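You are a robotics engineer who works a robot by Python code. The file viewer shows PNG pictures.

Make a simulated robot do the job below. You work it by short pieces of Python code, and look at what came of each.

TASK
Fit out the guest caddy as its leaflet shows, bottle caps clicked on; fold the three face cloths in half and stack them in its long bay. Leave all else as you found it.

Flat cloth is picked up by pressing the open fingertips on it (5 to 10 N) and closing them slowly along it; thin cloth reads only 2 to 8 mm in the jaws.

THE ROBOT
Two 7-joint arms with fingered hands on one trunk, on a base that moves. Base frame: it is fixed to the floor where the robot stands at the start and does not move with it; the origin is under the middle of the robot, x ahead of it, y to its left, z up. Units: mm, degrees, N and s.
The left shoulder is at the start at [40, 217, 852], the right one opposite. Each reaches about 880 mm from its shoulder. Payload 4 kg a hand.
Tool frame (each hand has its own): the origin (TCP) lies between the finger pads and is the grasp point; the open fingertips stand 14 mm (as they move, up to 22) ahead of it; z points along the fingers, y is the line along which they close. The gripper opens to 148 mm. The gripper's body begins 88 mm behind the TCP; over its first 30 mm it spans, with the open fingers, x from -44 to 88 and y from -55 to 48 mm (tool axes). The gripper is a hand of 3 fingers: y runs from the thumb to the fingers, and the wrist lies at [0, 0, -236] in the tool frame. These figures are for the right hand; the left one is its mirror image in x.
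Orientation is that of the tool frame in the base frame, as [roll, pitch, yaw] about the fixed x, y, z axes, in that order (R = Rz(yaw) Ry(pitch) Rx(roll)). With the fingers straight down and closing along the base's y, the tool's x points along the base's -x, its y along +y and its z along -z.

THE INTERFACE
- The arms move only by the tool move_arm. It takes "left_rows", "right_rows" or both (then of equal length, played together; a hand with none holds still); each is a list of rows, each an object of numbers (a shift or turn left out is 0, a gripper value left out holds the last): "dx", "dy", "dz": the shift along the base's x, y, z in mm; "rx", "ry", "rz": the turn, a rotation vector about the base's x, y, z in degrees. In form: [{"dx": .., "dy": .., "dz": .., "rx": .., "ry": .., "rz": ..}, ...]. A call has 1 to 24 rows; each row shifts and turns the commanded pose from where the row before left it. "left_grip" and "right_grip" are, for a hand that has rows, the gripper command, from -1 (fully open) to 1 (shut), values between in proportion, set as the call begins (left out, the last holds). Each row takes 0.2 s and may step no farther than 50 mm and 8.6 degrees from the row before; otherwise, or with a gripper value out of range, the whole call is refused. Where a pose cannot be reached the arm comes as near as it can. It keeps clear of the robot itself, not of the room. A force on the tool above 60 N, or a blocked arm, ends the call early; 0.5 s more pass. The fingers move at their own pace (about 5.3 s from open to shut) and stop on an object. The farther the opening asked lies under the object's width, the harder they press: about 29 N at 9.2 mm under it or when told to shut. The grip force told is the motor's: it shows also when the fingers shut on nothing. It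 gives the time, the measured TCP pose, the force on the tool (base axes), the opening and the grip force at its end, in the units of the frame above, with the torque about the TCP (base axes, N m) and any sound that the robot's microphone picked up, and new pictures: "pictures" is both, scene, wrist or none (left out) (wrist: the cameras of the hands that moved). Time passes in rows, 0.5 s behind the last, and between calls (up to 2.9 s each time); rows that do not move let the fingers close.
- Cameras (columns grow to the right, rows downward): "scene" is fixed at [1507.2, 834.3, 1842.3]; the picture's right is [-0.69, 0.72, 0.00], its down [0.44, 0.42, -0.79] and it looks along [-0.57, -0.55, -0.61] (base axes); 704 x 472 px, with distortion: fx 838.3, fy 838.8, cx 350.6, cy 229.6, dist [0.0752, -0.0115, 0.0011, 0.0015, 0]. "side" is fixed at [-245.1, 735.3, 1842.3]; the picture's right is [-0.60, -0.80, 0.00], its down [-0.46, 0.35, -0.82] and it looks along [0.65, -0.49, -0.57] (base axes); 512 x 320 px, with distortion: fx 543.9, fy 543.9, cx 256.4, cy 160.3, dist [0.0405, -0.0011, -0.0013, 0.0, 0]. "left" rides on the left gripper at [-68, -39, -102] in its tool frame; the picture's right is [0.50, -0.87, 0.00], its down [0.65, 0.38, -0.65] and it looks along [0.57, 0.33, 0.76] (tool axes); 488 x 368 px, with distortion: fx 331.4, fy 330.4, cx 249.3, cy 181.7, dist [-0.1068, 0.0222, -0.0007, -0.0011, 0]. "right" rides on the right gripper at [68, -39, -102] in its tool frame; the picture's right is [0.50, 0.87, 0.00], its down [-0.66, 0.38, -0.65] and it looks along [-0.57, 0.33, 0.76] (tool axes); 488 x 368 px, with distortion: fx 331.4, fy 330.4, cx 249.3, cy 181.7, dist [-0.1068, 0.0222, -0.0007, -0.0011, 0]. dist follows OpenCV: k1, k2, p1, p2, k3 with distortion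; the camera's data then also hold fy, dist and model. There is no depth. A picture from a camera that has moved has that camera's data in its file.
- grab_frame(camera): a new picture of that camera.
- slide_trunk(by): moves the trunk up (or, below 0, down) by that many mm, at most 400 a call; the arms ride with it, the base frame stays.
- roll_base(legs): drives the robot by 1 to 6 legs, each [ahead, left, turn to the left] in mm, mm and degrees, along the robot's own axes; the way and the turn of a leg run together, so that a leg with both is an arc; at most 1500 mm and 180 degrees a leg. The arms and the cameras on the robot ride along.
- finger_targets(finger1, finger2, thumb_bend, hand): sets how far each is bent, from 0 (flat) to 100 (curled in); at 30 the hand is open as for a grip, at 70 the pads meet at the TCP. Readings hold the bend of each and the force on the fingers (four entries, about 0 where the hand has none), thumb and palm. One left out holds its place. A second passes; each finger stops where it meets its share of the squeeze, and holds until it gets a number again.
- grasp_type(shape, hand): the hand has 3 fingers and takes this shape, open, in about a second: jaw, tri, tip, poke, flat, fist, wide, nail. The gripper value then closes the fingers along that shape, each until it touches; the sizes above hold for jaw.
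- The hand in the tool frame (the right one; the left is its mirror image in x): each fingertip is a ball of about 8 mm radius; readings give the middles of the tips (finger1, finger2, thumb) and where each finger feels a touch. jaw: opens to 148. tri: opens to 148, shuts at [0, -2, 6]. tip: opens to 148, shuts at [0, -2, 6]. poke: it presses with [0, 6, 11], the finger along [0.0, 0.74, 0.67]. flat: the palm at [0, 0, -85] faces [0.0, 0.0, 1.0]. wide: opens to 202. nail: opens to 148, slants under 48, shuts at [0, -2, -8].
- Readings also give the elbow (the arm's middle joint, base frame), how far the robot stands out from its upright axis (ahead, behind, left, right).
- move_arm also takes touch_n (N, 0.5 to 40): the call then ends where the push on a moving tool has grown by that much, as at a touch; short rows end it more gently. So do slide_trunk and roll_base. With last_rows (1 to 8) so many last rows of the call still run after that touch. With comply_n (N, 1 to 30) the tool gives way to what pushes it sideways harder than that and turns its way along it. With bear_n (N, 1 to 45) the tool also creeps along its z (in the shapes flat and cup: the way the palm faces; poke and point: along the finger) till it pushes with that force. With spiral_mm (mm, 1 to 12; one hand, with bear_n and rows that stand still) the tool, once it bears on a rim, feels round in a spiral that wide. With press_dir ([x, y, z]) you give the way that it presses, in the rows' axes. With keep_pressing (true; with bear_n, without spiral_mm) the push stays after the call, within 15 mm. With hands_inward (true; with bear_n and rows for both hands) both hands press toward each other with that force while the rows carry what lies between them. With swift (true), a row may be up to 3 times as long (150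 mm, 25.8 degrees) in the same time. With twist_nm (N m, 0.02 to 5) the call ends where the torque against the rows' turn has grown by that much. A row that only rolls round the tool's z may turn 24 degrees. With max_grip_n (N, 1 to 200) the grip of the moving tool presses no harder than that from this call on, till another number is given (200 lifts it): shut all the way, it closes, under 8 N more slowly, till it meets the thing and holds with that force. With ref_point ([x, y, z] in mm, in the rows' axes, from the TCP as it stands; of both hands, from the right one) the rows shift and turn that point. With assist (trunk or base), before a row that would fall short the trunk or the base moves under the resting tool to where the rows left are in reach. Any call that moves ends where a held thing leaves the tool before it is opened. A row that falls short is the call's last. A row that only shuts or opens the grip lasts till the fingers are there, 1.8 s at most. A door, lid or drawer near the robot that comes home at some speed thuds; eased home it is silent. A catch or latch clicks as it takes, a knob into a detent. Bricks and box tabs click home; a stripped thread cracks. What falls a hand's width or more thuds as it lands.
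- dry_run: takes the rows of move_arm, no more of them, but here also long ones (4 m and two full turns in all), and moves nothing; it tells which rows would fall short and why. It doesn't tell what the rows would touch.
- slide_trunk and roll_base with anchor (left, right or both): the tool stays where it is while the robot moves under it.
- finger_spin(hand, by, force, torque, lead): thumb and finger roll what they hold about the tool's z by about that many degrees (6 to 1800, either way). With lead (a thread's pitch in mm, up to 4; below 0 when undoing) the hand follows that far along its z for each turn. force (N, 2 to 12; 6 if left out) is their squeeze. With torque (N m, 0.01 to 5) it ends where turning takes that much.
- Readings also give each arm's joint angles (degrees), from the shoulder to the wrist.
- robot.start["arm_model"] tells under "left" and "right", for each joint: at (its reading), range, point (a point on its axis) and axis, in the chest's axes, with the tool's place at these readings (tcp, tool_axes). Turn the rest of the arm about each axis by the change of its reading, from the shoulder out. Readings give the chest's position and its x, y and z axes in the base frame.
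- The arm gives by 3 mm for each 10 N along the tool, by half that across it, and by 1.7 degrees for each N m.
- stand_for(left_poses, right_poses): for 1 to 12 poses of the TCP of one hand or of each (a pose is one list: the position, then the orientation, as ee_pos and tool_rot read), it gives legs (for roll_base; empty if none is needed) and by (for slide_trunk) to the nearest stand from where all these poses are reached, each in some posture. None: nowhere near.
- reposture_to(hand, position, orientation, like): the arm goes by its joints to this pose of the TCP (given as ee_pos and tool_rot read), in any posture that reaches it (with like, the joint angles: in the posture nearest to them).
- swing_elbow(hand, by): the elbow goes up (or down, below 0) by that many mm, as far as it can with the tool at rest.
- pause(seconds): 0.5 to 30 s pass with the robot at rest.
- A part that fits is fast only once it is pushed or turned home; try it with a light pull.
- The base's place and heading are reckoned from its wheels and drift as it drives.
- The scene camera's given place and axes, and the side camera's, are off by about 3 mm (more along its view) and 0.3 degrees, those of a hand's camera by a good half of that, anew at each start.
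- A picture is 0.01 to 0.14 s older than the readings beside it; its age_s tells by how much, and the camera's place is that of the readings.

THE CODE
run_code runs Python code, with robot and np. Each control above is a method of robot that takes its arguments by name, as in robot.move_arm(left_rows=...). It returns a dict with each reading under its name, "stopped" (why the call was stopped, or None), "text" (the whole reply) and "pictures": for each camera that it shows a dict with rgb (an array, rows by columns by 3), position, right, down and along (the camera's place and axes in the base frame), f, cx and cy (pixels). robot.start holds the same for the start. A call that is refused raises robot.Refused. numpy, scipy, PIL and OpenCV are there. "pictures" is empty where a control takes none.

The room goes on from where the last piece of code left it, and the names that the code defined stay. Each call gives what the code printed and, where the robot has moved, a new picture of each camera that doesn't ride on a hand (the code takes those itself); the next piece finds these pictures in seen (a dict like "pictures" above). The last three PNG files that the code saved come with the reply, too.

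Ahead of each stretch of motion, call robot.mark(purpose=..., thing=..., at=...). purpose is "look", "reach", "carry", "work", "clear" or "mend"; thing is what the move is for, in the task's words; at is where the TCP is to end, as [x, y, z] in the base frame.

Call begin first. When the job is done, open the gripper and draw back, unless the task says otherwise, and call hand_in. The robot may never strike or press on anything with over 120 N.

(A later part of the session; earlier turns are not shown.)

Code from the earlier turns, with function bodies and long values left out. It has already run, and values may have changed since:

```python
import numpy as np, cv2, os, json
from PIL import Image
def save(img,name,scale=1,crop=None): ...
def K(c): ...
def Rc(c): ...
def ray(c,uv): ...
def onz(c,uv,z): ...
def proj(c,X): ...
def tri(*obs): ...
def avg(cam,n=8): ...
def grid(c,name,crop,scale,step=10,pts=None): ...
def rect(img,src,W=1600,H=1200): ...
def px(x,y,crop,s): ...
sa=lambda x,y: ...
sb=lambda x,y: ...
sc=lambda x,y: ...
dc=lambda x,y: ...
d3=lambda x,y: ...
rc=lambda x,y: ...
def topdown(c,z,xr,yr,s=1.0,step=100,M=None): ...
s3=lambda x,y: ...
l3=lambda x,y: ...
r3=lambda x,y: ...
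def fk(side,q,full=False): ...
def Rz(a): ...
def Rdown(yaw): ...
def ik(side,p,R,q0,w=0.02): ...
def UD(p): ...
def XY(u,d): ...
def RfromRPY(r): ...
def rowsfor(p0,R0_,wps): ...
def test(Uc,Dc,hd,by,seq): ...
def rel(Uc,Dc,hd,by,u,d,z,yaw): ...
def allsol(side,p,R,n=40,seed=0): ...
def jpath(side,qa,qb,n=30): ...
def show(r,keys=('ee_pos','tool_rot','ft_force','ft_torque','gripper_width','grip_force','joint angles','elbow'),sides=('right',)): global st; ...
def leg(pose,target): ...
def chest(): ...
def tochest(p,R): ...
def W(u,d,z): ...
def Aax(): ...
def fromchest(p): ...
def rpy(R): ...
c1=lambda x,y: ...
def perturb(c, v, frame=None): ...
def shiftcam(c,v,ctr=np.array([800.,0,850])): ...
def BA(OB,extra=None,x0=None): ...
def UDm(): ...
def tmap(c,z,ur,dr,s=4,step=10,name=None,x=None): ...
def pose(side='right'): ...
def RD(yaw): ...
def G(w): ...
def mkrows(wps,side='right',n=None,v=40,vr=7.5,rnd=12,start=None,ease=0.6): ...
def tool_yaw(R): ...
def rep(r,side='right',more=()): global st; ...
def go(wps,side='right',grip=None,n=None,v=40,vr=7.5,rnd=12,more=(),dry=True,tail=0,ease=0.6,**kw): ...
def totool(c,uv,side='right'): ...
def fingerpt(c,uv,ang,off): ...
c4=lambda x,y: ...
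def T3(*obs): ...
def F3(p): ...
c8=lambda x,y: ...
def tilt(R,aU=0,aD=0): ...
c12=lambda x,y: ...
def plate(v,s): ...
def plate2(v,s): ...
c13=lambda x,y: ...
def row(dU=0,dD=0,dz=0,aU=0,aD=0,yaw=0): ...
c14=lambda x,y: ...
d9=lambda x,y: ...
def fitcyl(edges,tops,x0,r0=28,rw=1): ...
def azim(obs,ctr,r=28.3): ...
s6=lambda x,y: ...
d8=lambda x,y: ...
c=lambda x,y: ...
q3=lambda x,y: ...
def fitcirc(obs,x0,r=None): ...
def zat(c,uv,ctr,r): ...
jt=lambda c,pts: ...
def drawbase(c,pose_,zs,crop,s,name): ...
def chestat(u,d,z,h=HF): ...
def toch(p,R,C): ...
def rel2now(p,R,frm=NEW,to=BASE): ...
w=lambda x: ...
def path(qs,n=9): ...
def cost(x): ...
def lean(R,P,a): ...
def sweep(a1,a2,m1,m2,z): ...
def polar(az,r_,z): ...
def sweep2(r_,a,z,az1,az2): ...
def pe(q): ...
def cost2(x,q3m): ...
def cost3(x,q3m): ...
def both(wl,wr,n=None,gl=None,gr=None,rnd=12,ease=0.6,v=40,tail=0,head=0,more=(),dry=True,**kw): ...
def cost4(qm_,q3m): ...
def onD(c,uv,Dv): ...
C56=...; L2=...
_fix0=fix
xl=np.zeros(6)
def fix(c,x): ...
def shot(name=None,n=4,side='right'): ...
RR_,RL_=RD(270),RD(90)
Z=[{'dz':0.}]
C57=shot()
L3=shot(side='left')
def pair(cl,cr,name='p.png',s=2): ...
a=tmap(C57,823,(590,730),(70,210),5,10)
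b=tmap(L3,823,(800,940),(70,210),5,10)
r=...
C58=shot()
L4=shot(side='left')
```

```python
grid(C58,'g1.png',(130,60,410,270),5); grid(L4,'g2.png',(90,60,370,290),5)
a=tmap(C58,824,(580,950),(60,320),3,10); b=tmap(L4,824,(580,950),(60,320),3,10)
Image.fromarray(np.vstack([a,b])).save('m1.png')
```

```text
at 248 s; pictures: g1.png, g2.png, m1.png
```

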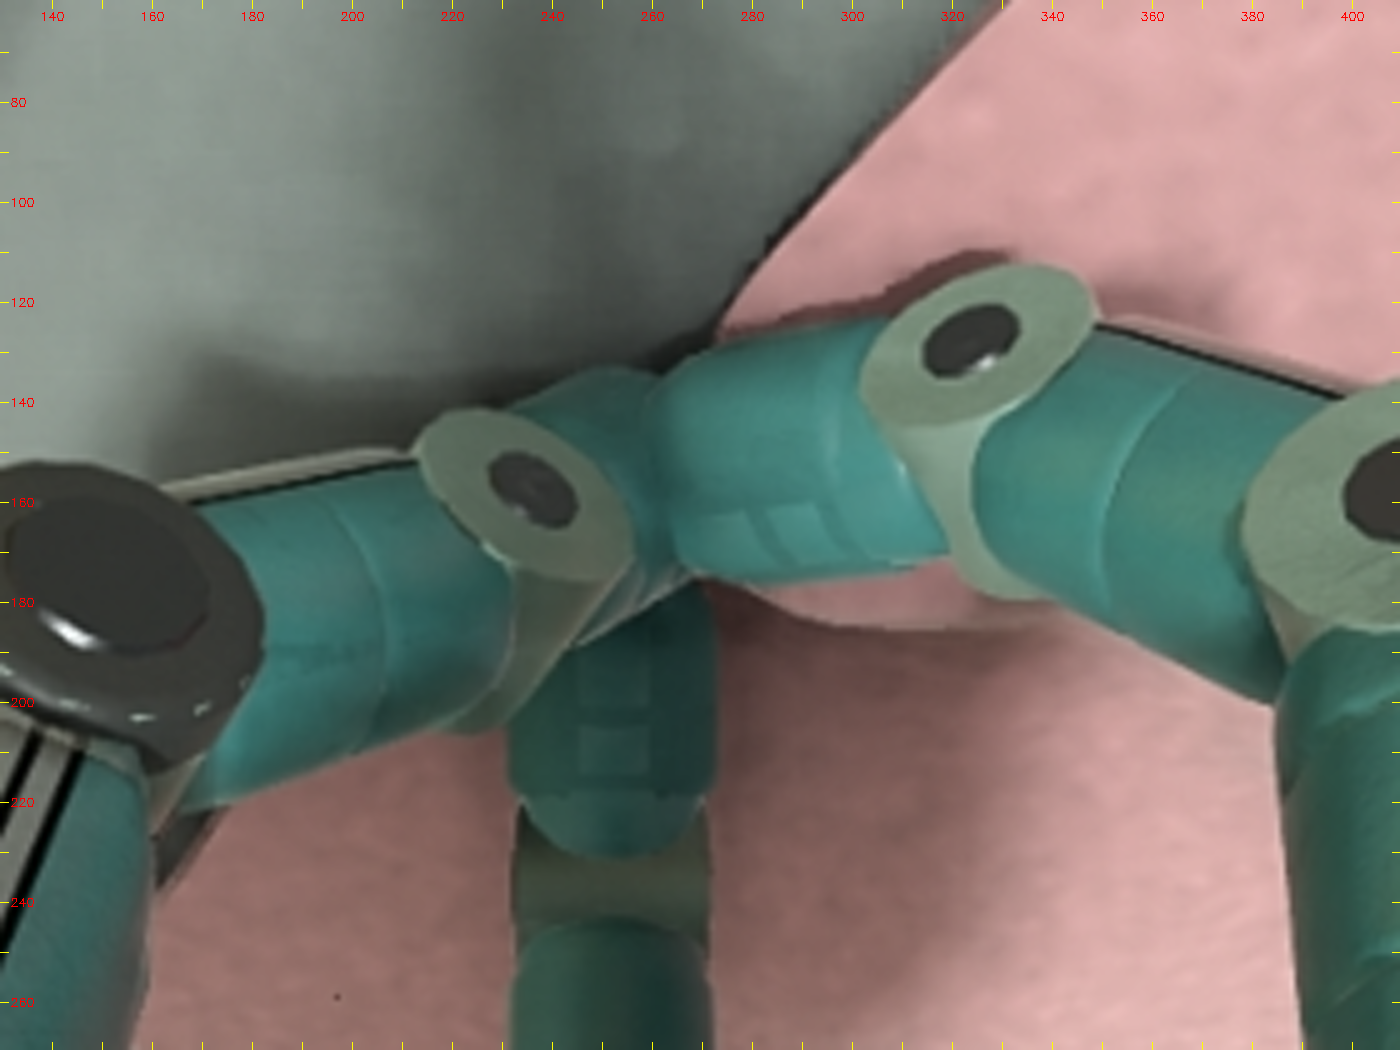

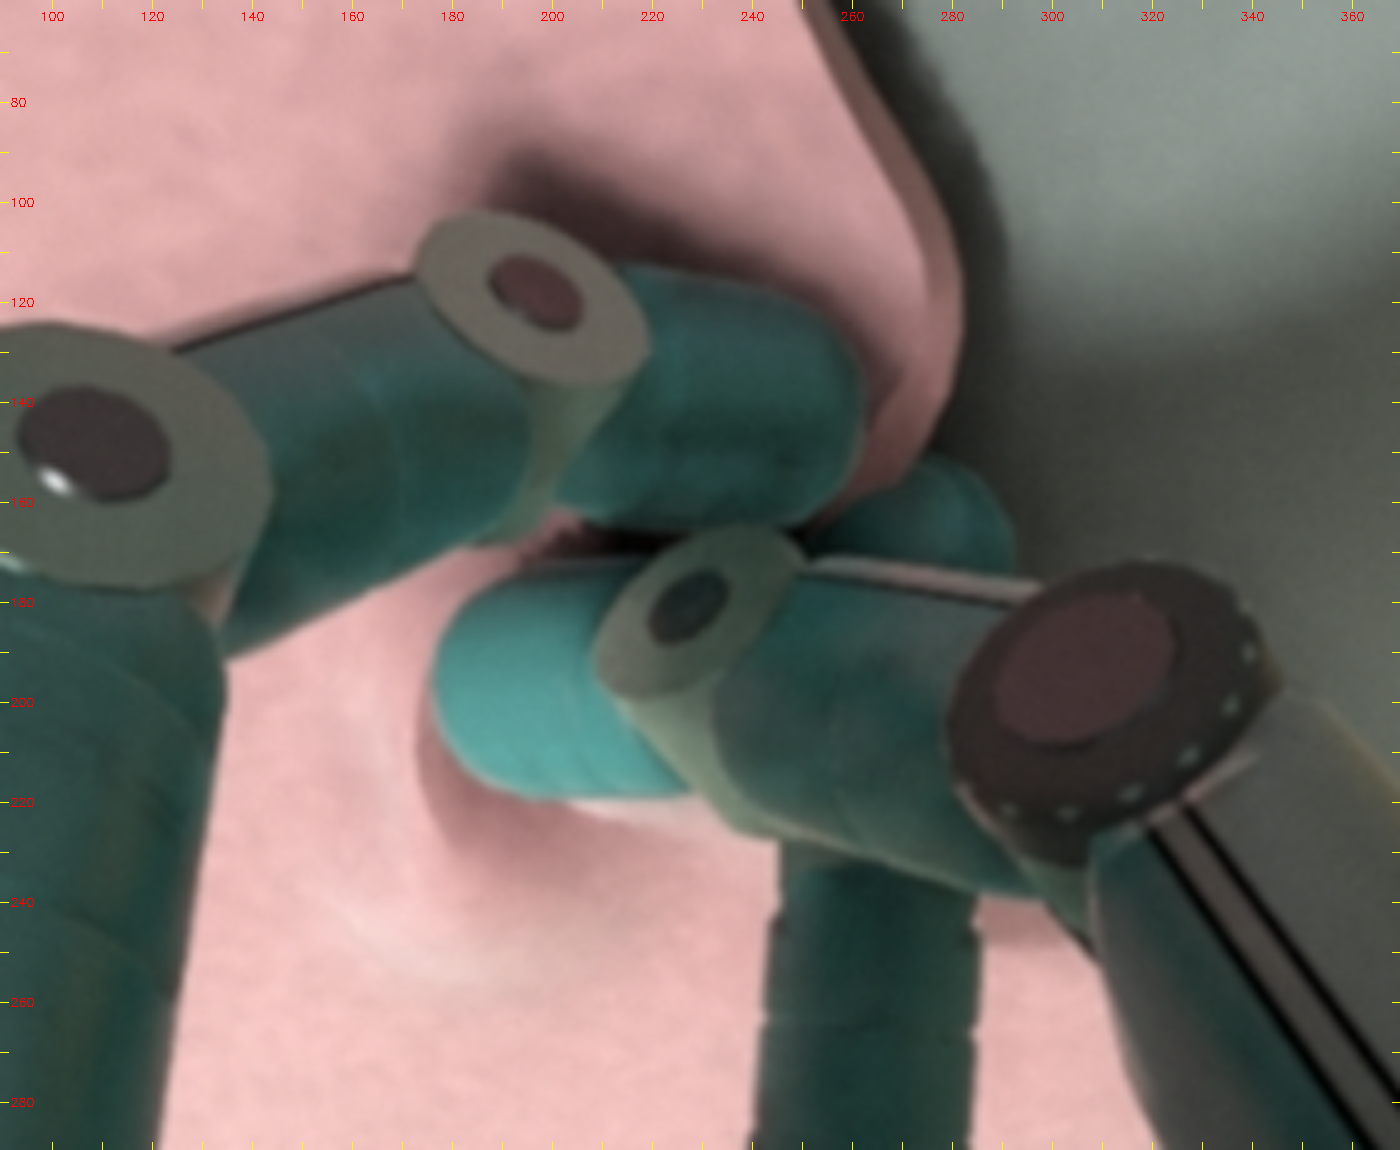

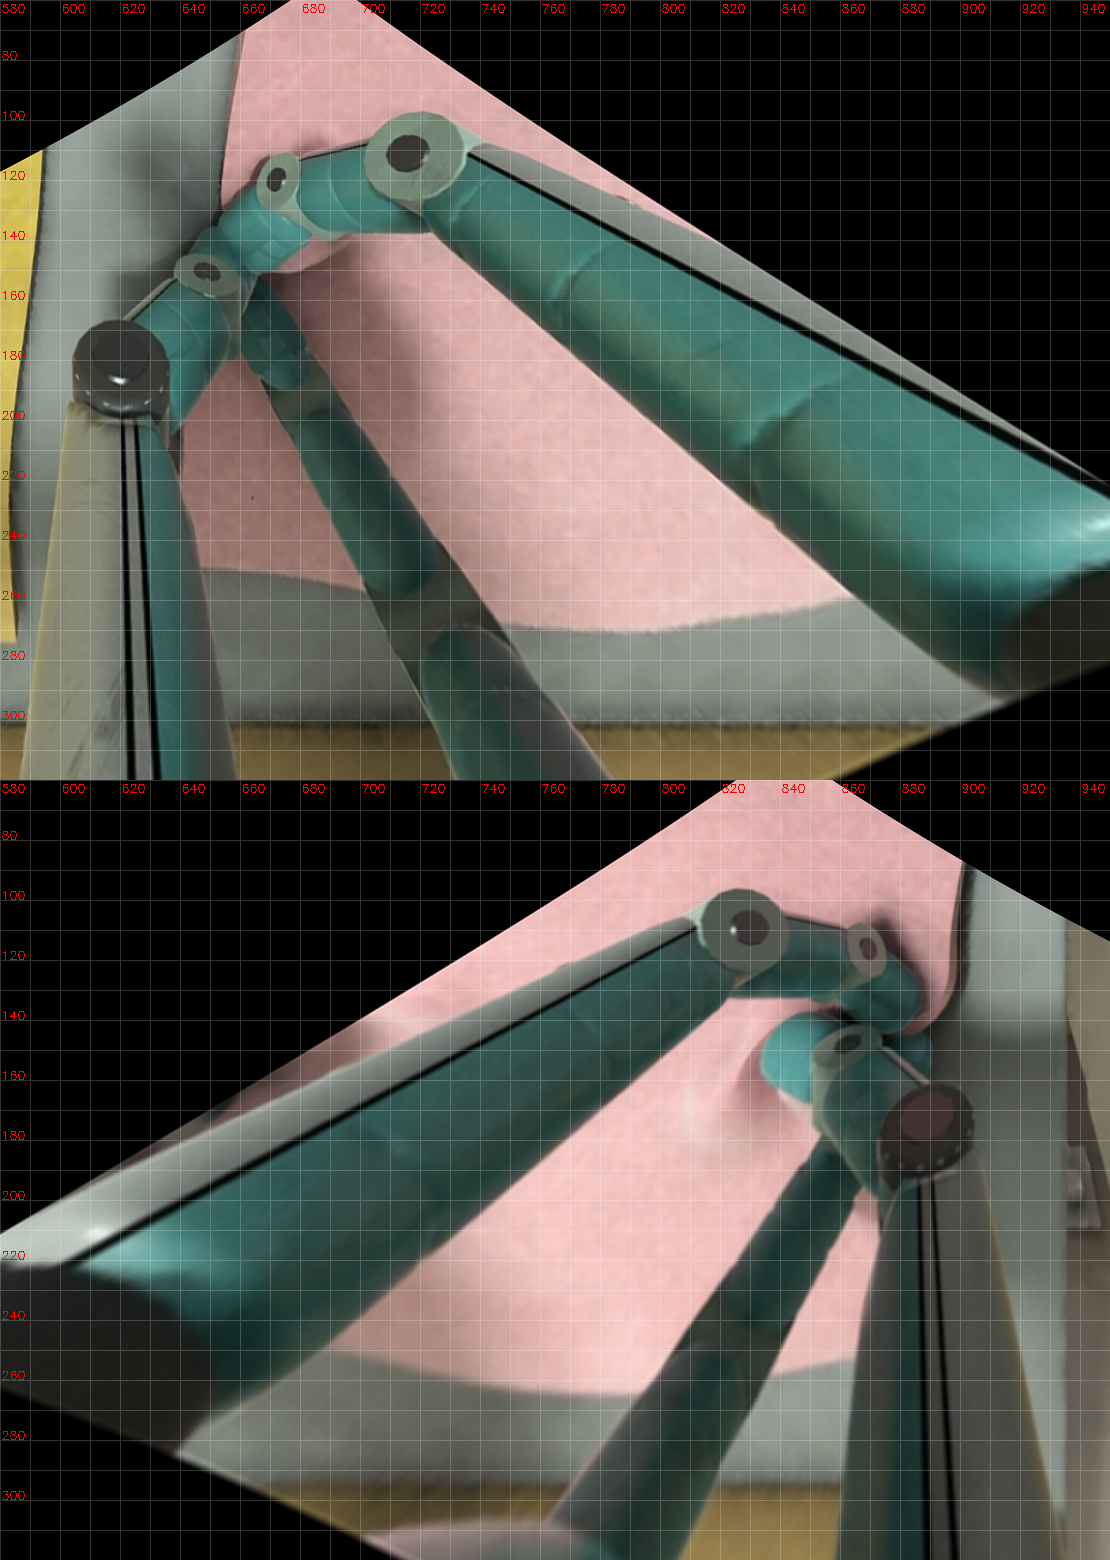

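```python
robot.mark(purpose='work',thing='pink face cloth',at=F3(W(651.5,141,882)))
r=both([(W(877,140,878),RL_)],[(W(652,141,882),RR_)],n=5,more=('fingertips','bend'))
C59=shot(); L5=shot(side='left'); pair(L5,C59)
D8=avg('side',4); D8['id']='D'; grid(D8,'g1.png',(0,70,200,230),6)
```

```text
t 249.9 stopped: None
  left UDz [877.7 140.5] 877.9 yaw 90.1 zaxis(U,D) [-0.  -0.1] F [-1.0, 0.0, -1.4] T [0.01, -0.13, 0.0] w 3.2 gf 29.4 q [77.5, 33.0, -74.2, 115.1, -141.9, 128.2, 124.7]
     fingertips [[-8.4, -2.3, -1.8], [5.9, -6.4, -4.6], [-0.2, 22.3, -9.6]]
     bend [73.0, 75.0, 92.0]
  right UDz [652.6 140.7] 881.4 yaw -90.3 zaxis(U,D) [ 0.2 -0.3] F [0.0, -0.1, 0.1] T [0.01, -0.01, 0.01] w 8.0 gf 29.2 q [84.0, 29.1, -82.4, 112.5, 127.1, -118.5, 32.6]
     fingertips [[8.5, 6.0, -1.7], [-14.1, 7.9, 4.2], [0.5, 1.8, 5.0]]
     bend [72.0, 66.0, 70.0]
   left joints allow a turn about the tool's z of : [320.0, -60.0]
   right joints allow a turn about the tool's z of : [180.0, -230.0]
at 257 s; pictures: scene, side, p.png, g1.png
```

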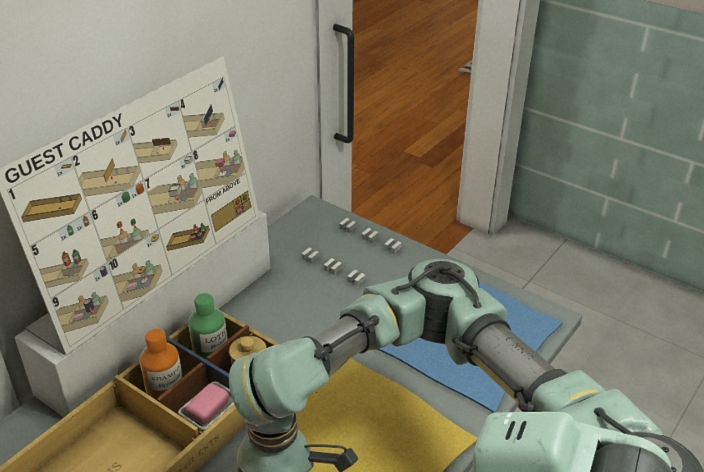

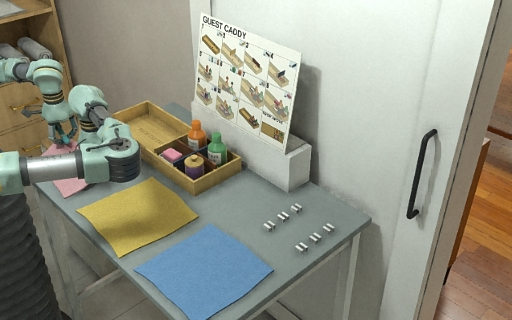

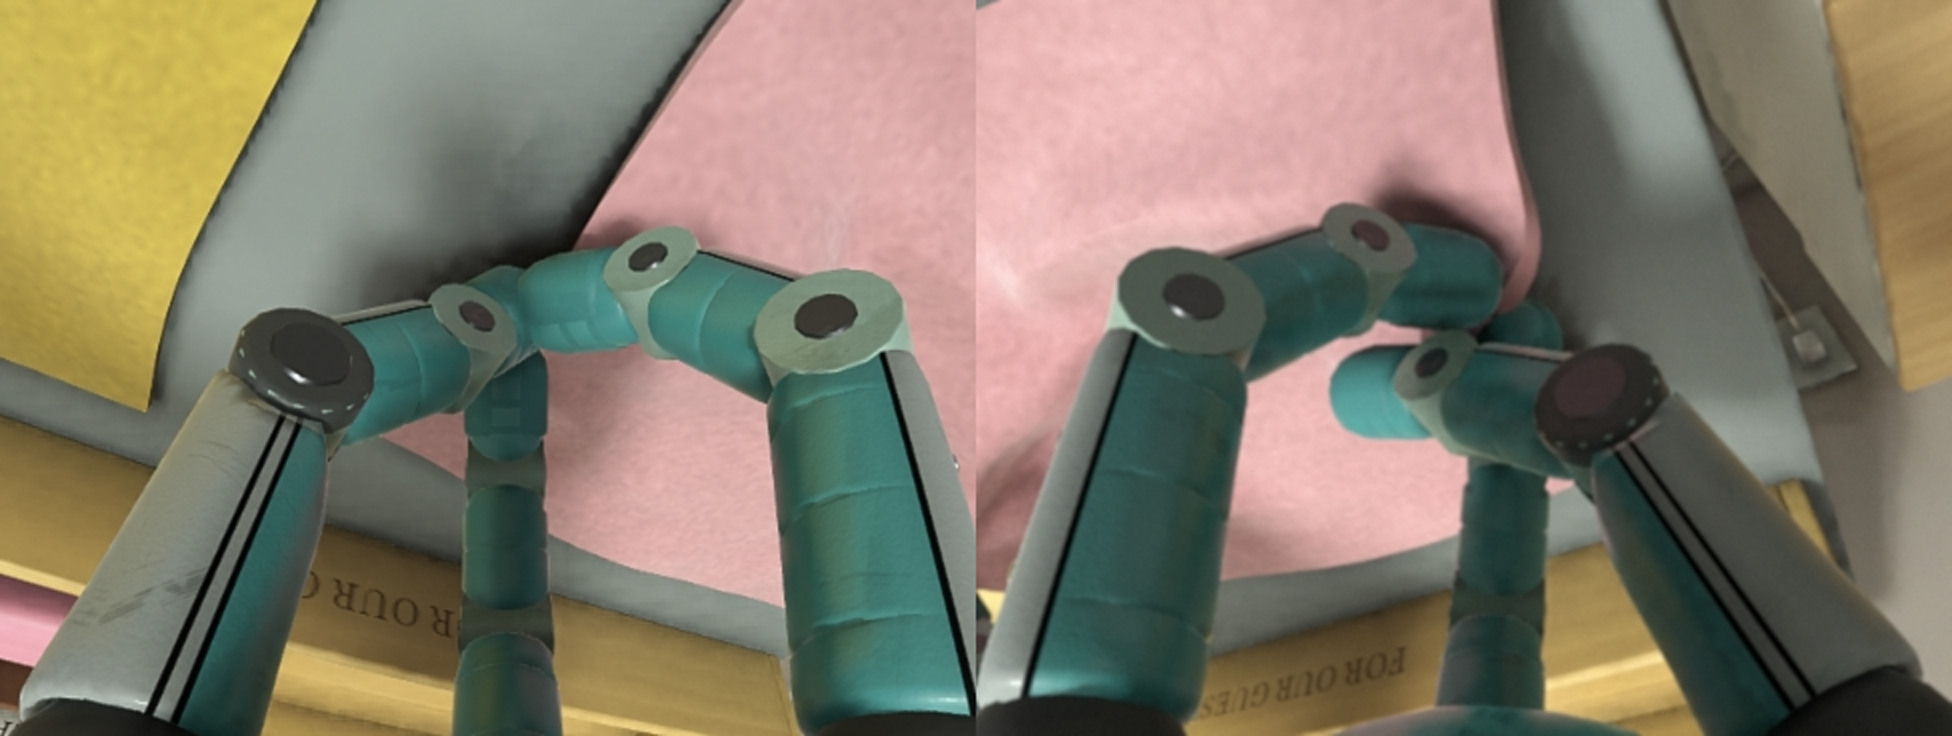

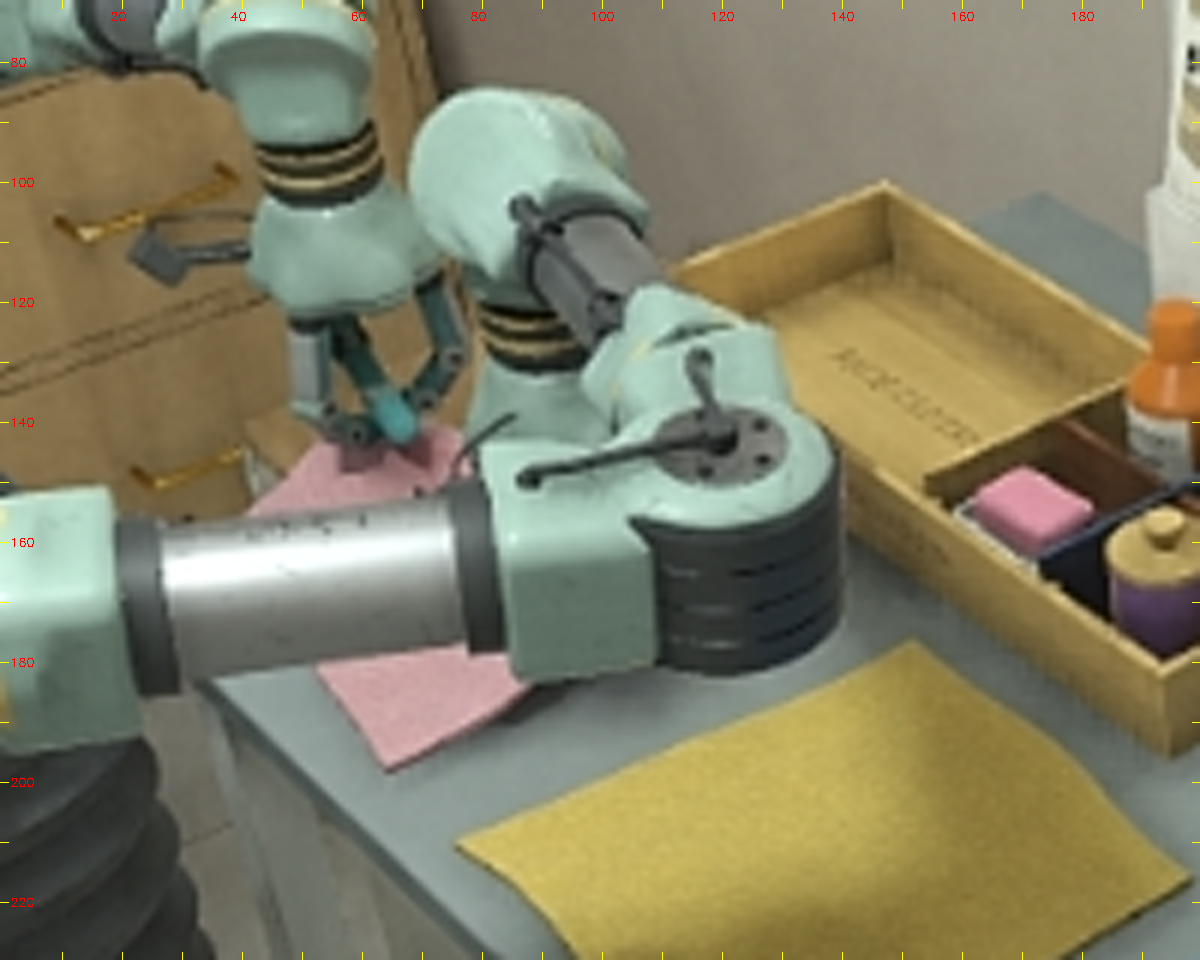

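```python
robot.mark(purpose='work',thing='pink face cloth',at=F3(W(655,160,1000)))
r=both([(W(879,142,950),RL_),(W(881,160,996),RL_)],[(W(654,142,954),RR_),(W(656,160,1000),RR_)],n=9,more=('fingertips','bend'))
C60=shot(); L6=shot(side='left'); pair(L6,C60)
D8=avg('side',4); D8['id']='D'; grid(D8,'g1.png',(0,50,200,230),6)
```

```text
t 260.7 stopped: None
  left UDz [880.8 160.2] 995.6 yaw 89.9 zaxis(U,D) [ 0.  -0.2] F [-0.5, 1.3, -0.7] T [-0.2, -0.06, -0.01] w 3.2 gf 29.1 q [93.1, 31.5, -72.7, 107.2, -133.3, 136.7, 116.4]
     fingertips [[-8.4, -2.3, -1.8], [5.9, -6.4, -4.6], [-0.2, 22.3, -9.6]]
     bend [73.0, 75.0, 92.0]
  right UDz [655.7 160. ] 1000.2 yaw -89.8 zaxis(U,D) [-0.2  0. ] F [-0.2, -0.1, -0.2] T [0.02, -0.04, 0.0] w 7.6 gf 28.6 q [100.5, 26.8, -82.6, 104.2, 145.0, -123.6, 31.2]
     fingertips [[8.5, 6.0, -1.7], [-14.7, 9.2, 4.1], [0.5, 1.8, 5.0]]
     bend [71.0, 66.0, 70.0]
   left joints allow a turn about the tool's z of : [300.0, -70.0]
   right joints allow a turn about the tool's z of : [200.0, -230.0]
at 263 s; pictures: scene, side, p.png, g1.png
```

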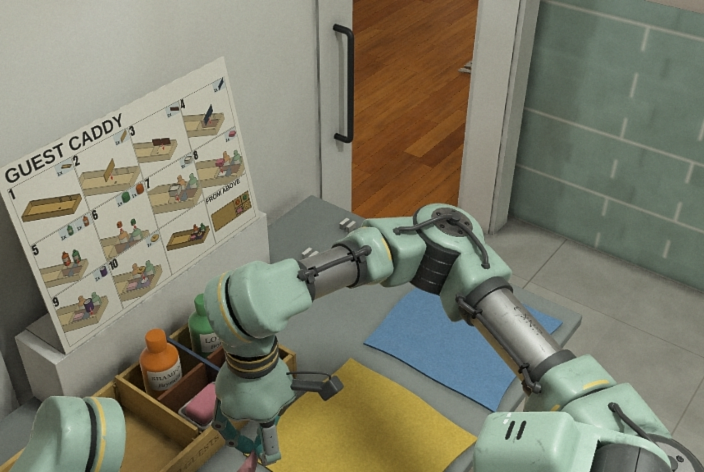

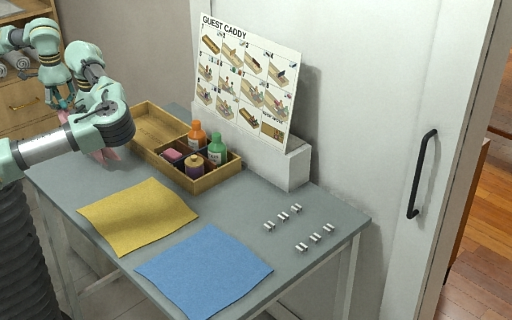

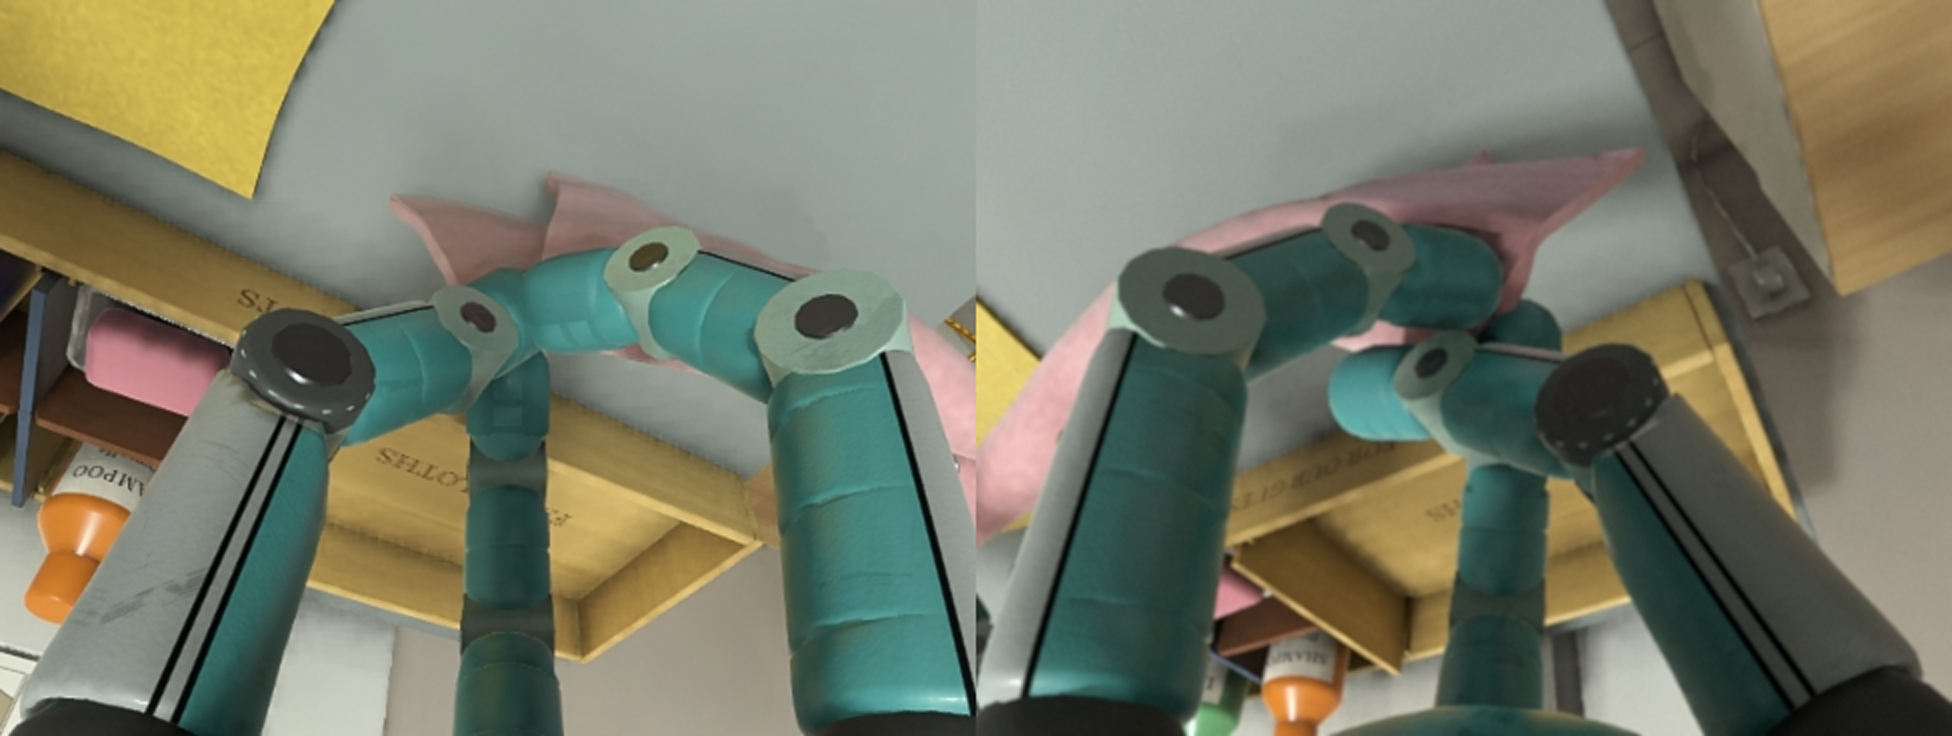

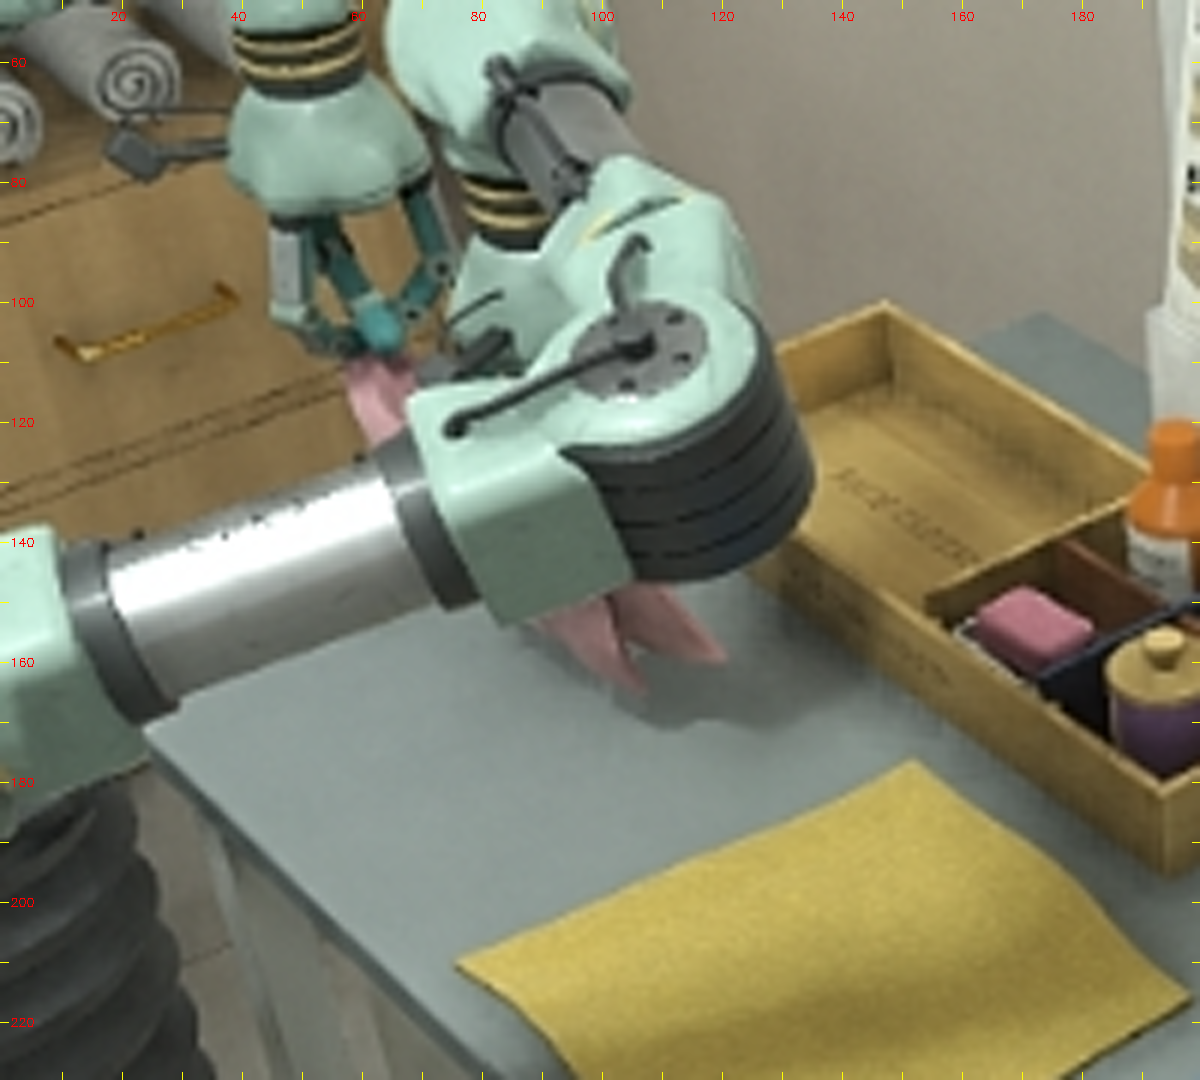

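```python
print('front corner',T3((C60,(274.5,86)),(D8,(107.5,165.5))))
print('back corner',T3((C60,(195,97.5)),(D8,(121,159.5))))
for nm,uv in(('Lfront',(334.5,75)),('Lback',(254.5,76.5))):
    o,d=ray(L6,uv); print(nm,[(UD(o+d*(z-o[2])/d[2]),z) for z in (865,875,885,895)])
grid(C60,'g1.png',(170,60,488,260),4); grid(L6,'g2.png',(0,50,350,290),4)
```

```text
front corner (array([690.5, 185.2]), np.float64(850.3), [2.1, 2.1])
back corner (array([635.5, 206.1]), np.float64(890.4), [2.0, 2.0])
Lfront [(array([926.1, 207.1]), 865), (array([925.8, 202.1]), 875), (array([925.6, 197.2]), 885), (array([925.3, 192.3]), 895)]
Lback [(array([874.1, 179.1]), 865), (array([876.1, 175.4]), 875), (array([878.1, 171.7]), 885), (array([880.1, 167.9]), 895)]
at 263 s; pictures: g1.png, g2.png
```

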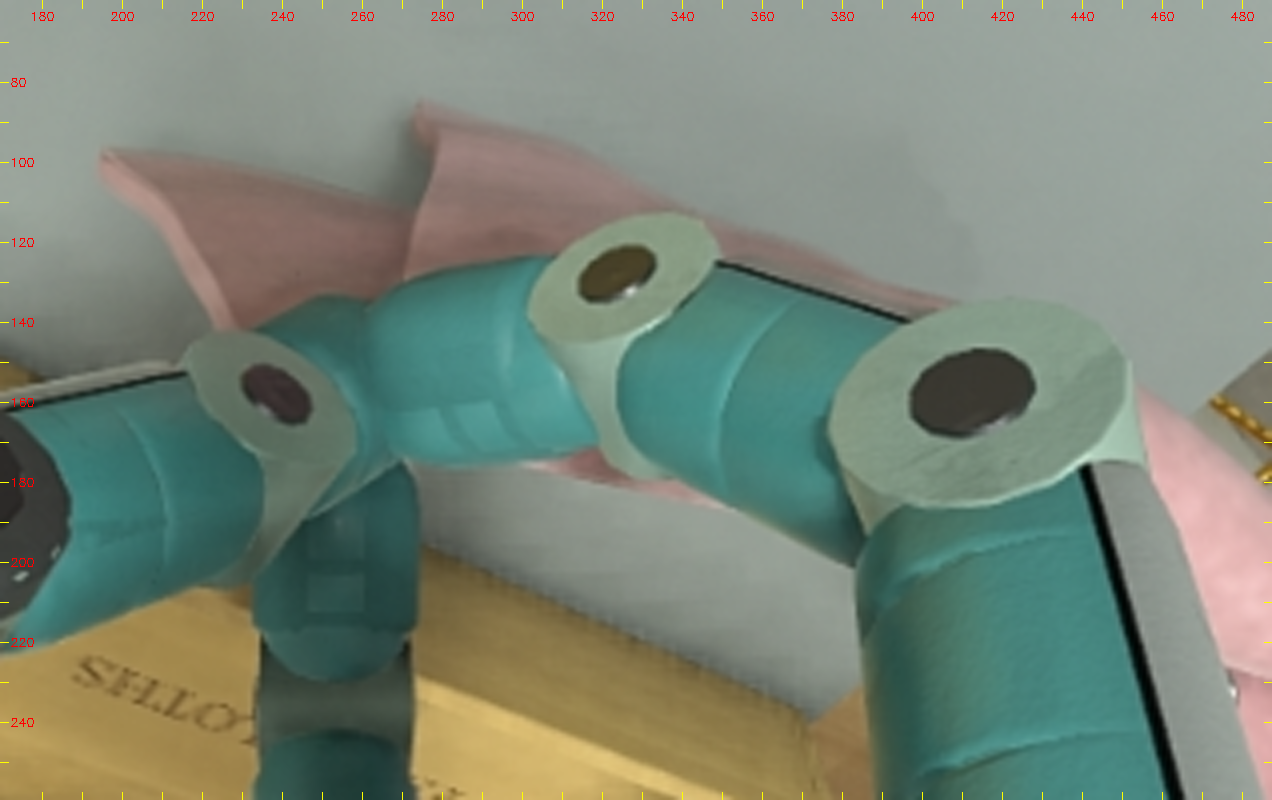

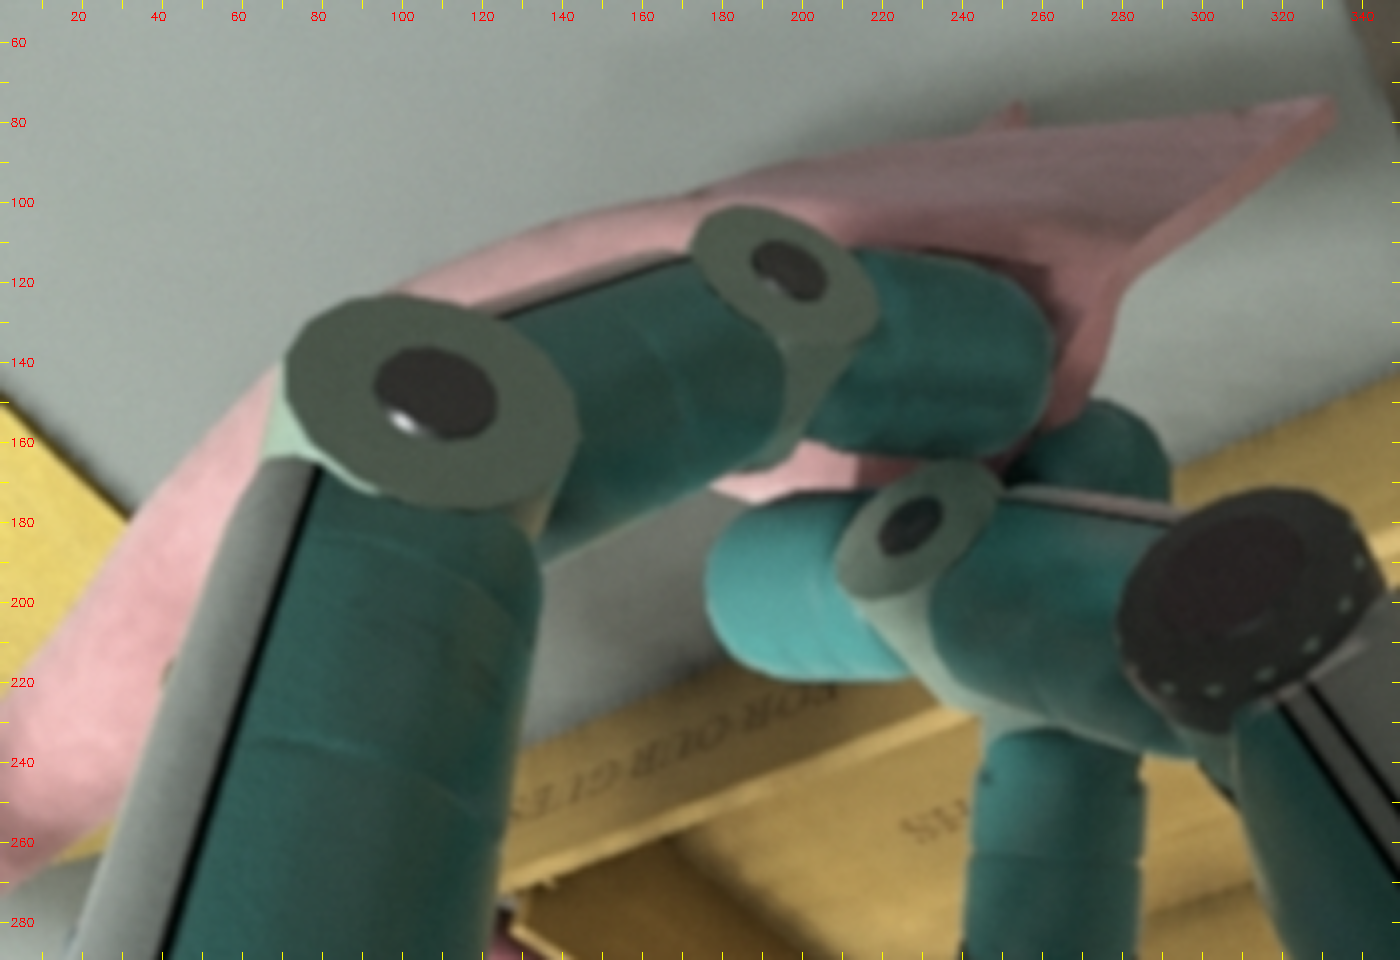

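```python
robot.mark(purpose='mend',thing='pink face cloth',at=F3(W(656,54,862)))
pth=[(168,972),(132,940),(88,897),(54,862)]
r=both([(W(881,d,z-4),RL_) for d,z in pth],[(W(656,d,z),RR_) for d,z in pth],n=14,rnd=8,more=('fingertips','bend'))
C61=shot(n=2); L7=shot(n=2,side='left'); pair(L7,C61)
```

```text
t 265.9 stopped: None
  left UDz [881.4  54.1] 858.3 yaw 89.9 zaxis(U,D) [-0.2  0.5] F [-0.6, -0.3, 0.1] T [0.05, -0.08, 0.0] w 3.2 gf 29.0 q [71.6, 35.1, -73.3, 134.0, -145.9, 131.8, 138.0]
     fingertips [[-8.4, -2.3, -1.8], [5.9, -6.4, -4.6], [-0.2, 22.3, -9.6]]
     bend [73.0, 75.0, 92.0]
  right UDz [656.3  54.4] 862.3 yaw -90.2 zaxis(U,D) [0.1 0.4] F [0.0, -0.3, 0.5] T [0.04, 0.0, 0.01] w 7.6 gf 29.4 q [83.5, 29.8, -86.9, 130.8, 122.9, -114.7, 48.2]
     fingertips [[8.5, 6.0, -1.7], [-14.7, 9.2, 4.1], [0.5, 1.8, 5.0]]
     bend [71.0, 66.0, 70.0]
   left joints allow a turn about the tool's z of : [340.0, -50.0]
   right joints allow a turn about the tool's z of : [140.0, -250.0]
at 266 s; pictures: scene, side, p.png
```

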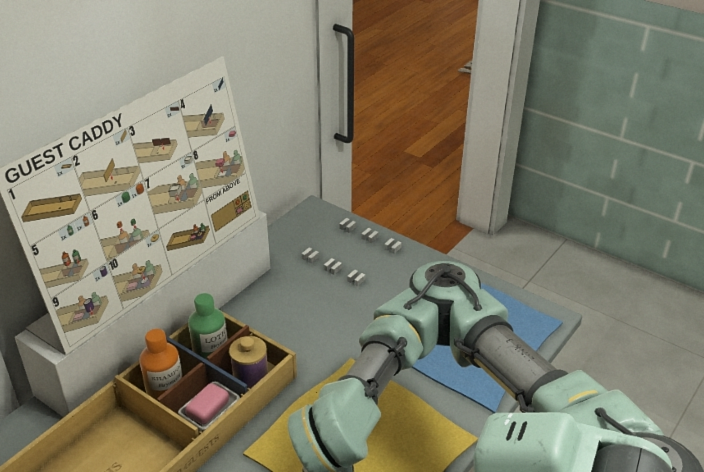

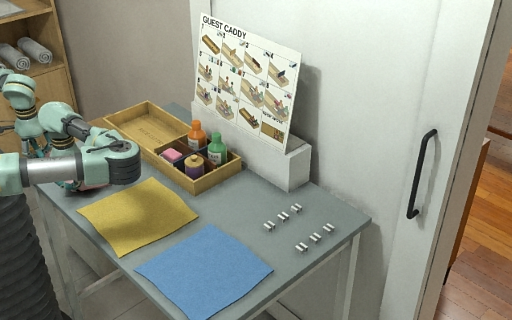

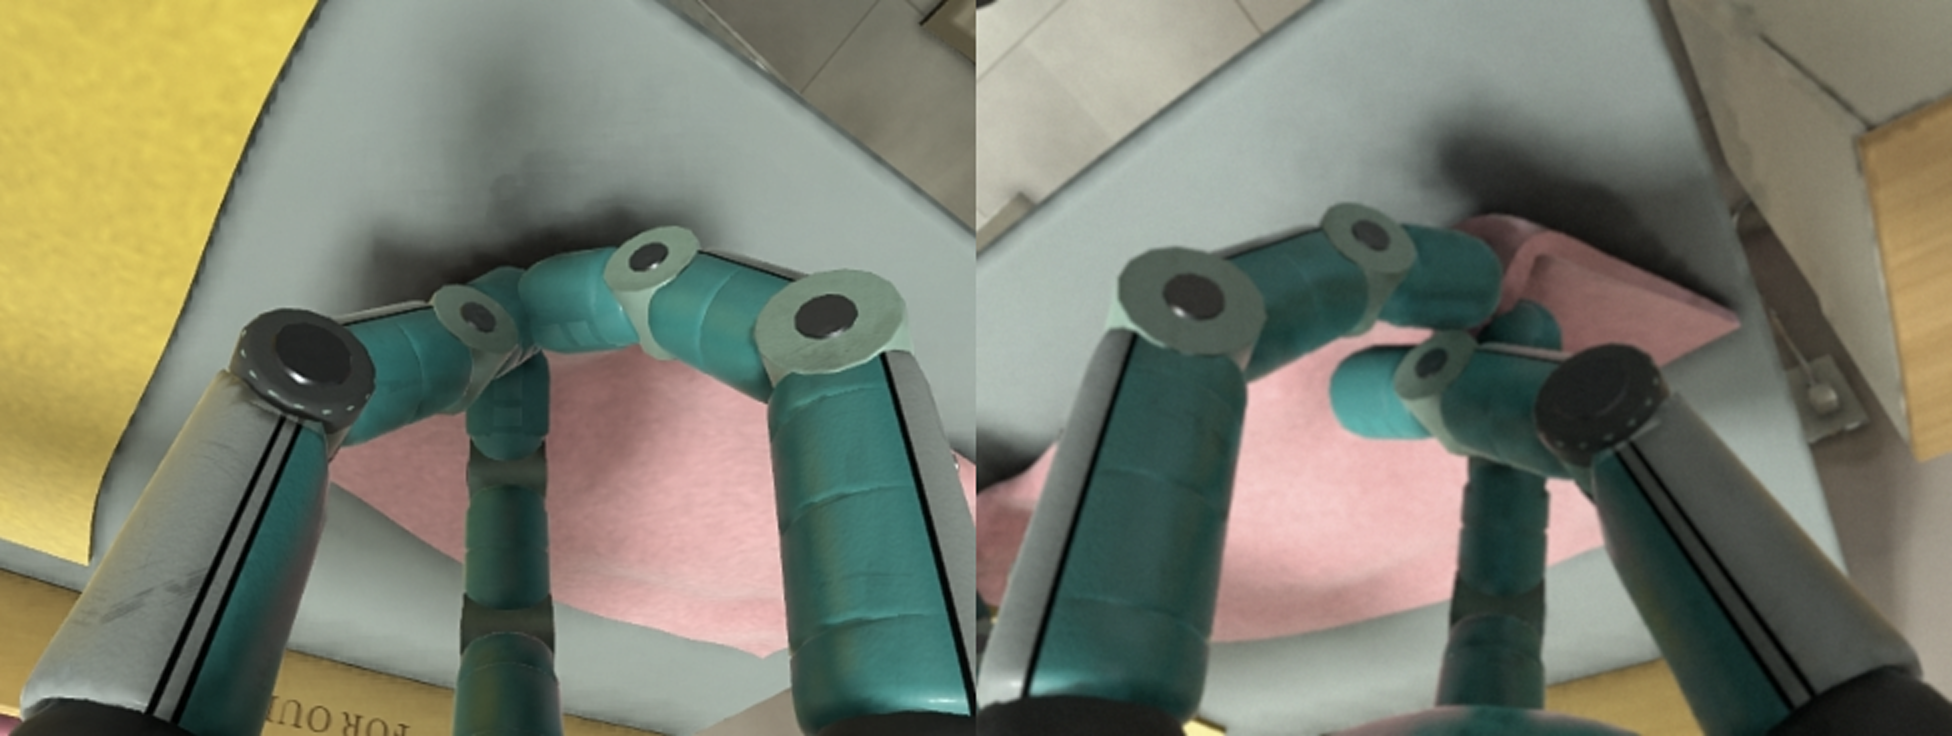

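```python
robot.mark(purpose='mend',thing='pink face cloth',at=F3(W(635,70,960)))
r=both([(W(893,54,880),RL_),(W(900,70,960),RL_)],[(W(644,54,884),RR_),(W(635,70,960),RR_)],n=7,head=7,gl=60,gr=60,rnd=8,more=('fingertips','bend'))
C62=shot(n=3); L8=shot(n=3,side='left'); pair(L8,C62)
a=tmap(C62,824,(580,950),(0,280),3,10); b=tmap(L8,824,(580,950),(0,280),3,10)
Image.fromarray(np.vstack([a,b])).save('m1.png')
```

```text
t 270.1 stopped: None
  left UDz [899.8  70.1] 959.9 yaw 90.0 zaxis(U,D) [0.2 0.1] F [-0.3, 0.9, -0.3] T [-0.14, -0.04, -0.01] w 59.6 gf 0.1 q [85.2, 36.7, -66.7, 129.6, -133.3, 139.0, 131.0]
     fingertips [[-33.3, 18.2, 6.0], [33.3, 19.3, 5.3], [-0.8, -37.5, 6.2]]
     bend [54.0, 54.0, 54.0]
  right UDz [635.1  69.8] 959.2 yaw -89.8 zaxis(U,D) [ 0.2 -0.4] F [-0.1, -0.4, 0.0] T [0.06, 0.01, -0.01] w 60.0 gf 0.1 q [97.8, 33.5, -83.3, 126.9, 140.8, -116.2, 42.2]
     fingertips [[33.0, 18.0, 5.6], [-33.0, 18.9, 6.0], [-0.1, -38.4, 6.7]]
     bend [54.0, 54.0, 54.0]
   left joints allow a turn about the tool's z of : [320.0, -60.0]
   right joints allow a turn about the tool's z of : [180.0, -240.0]
at 270 s; pictures: scene, side, p.png, m1.png
```

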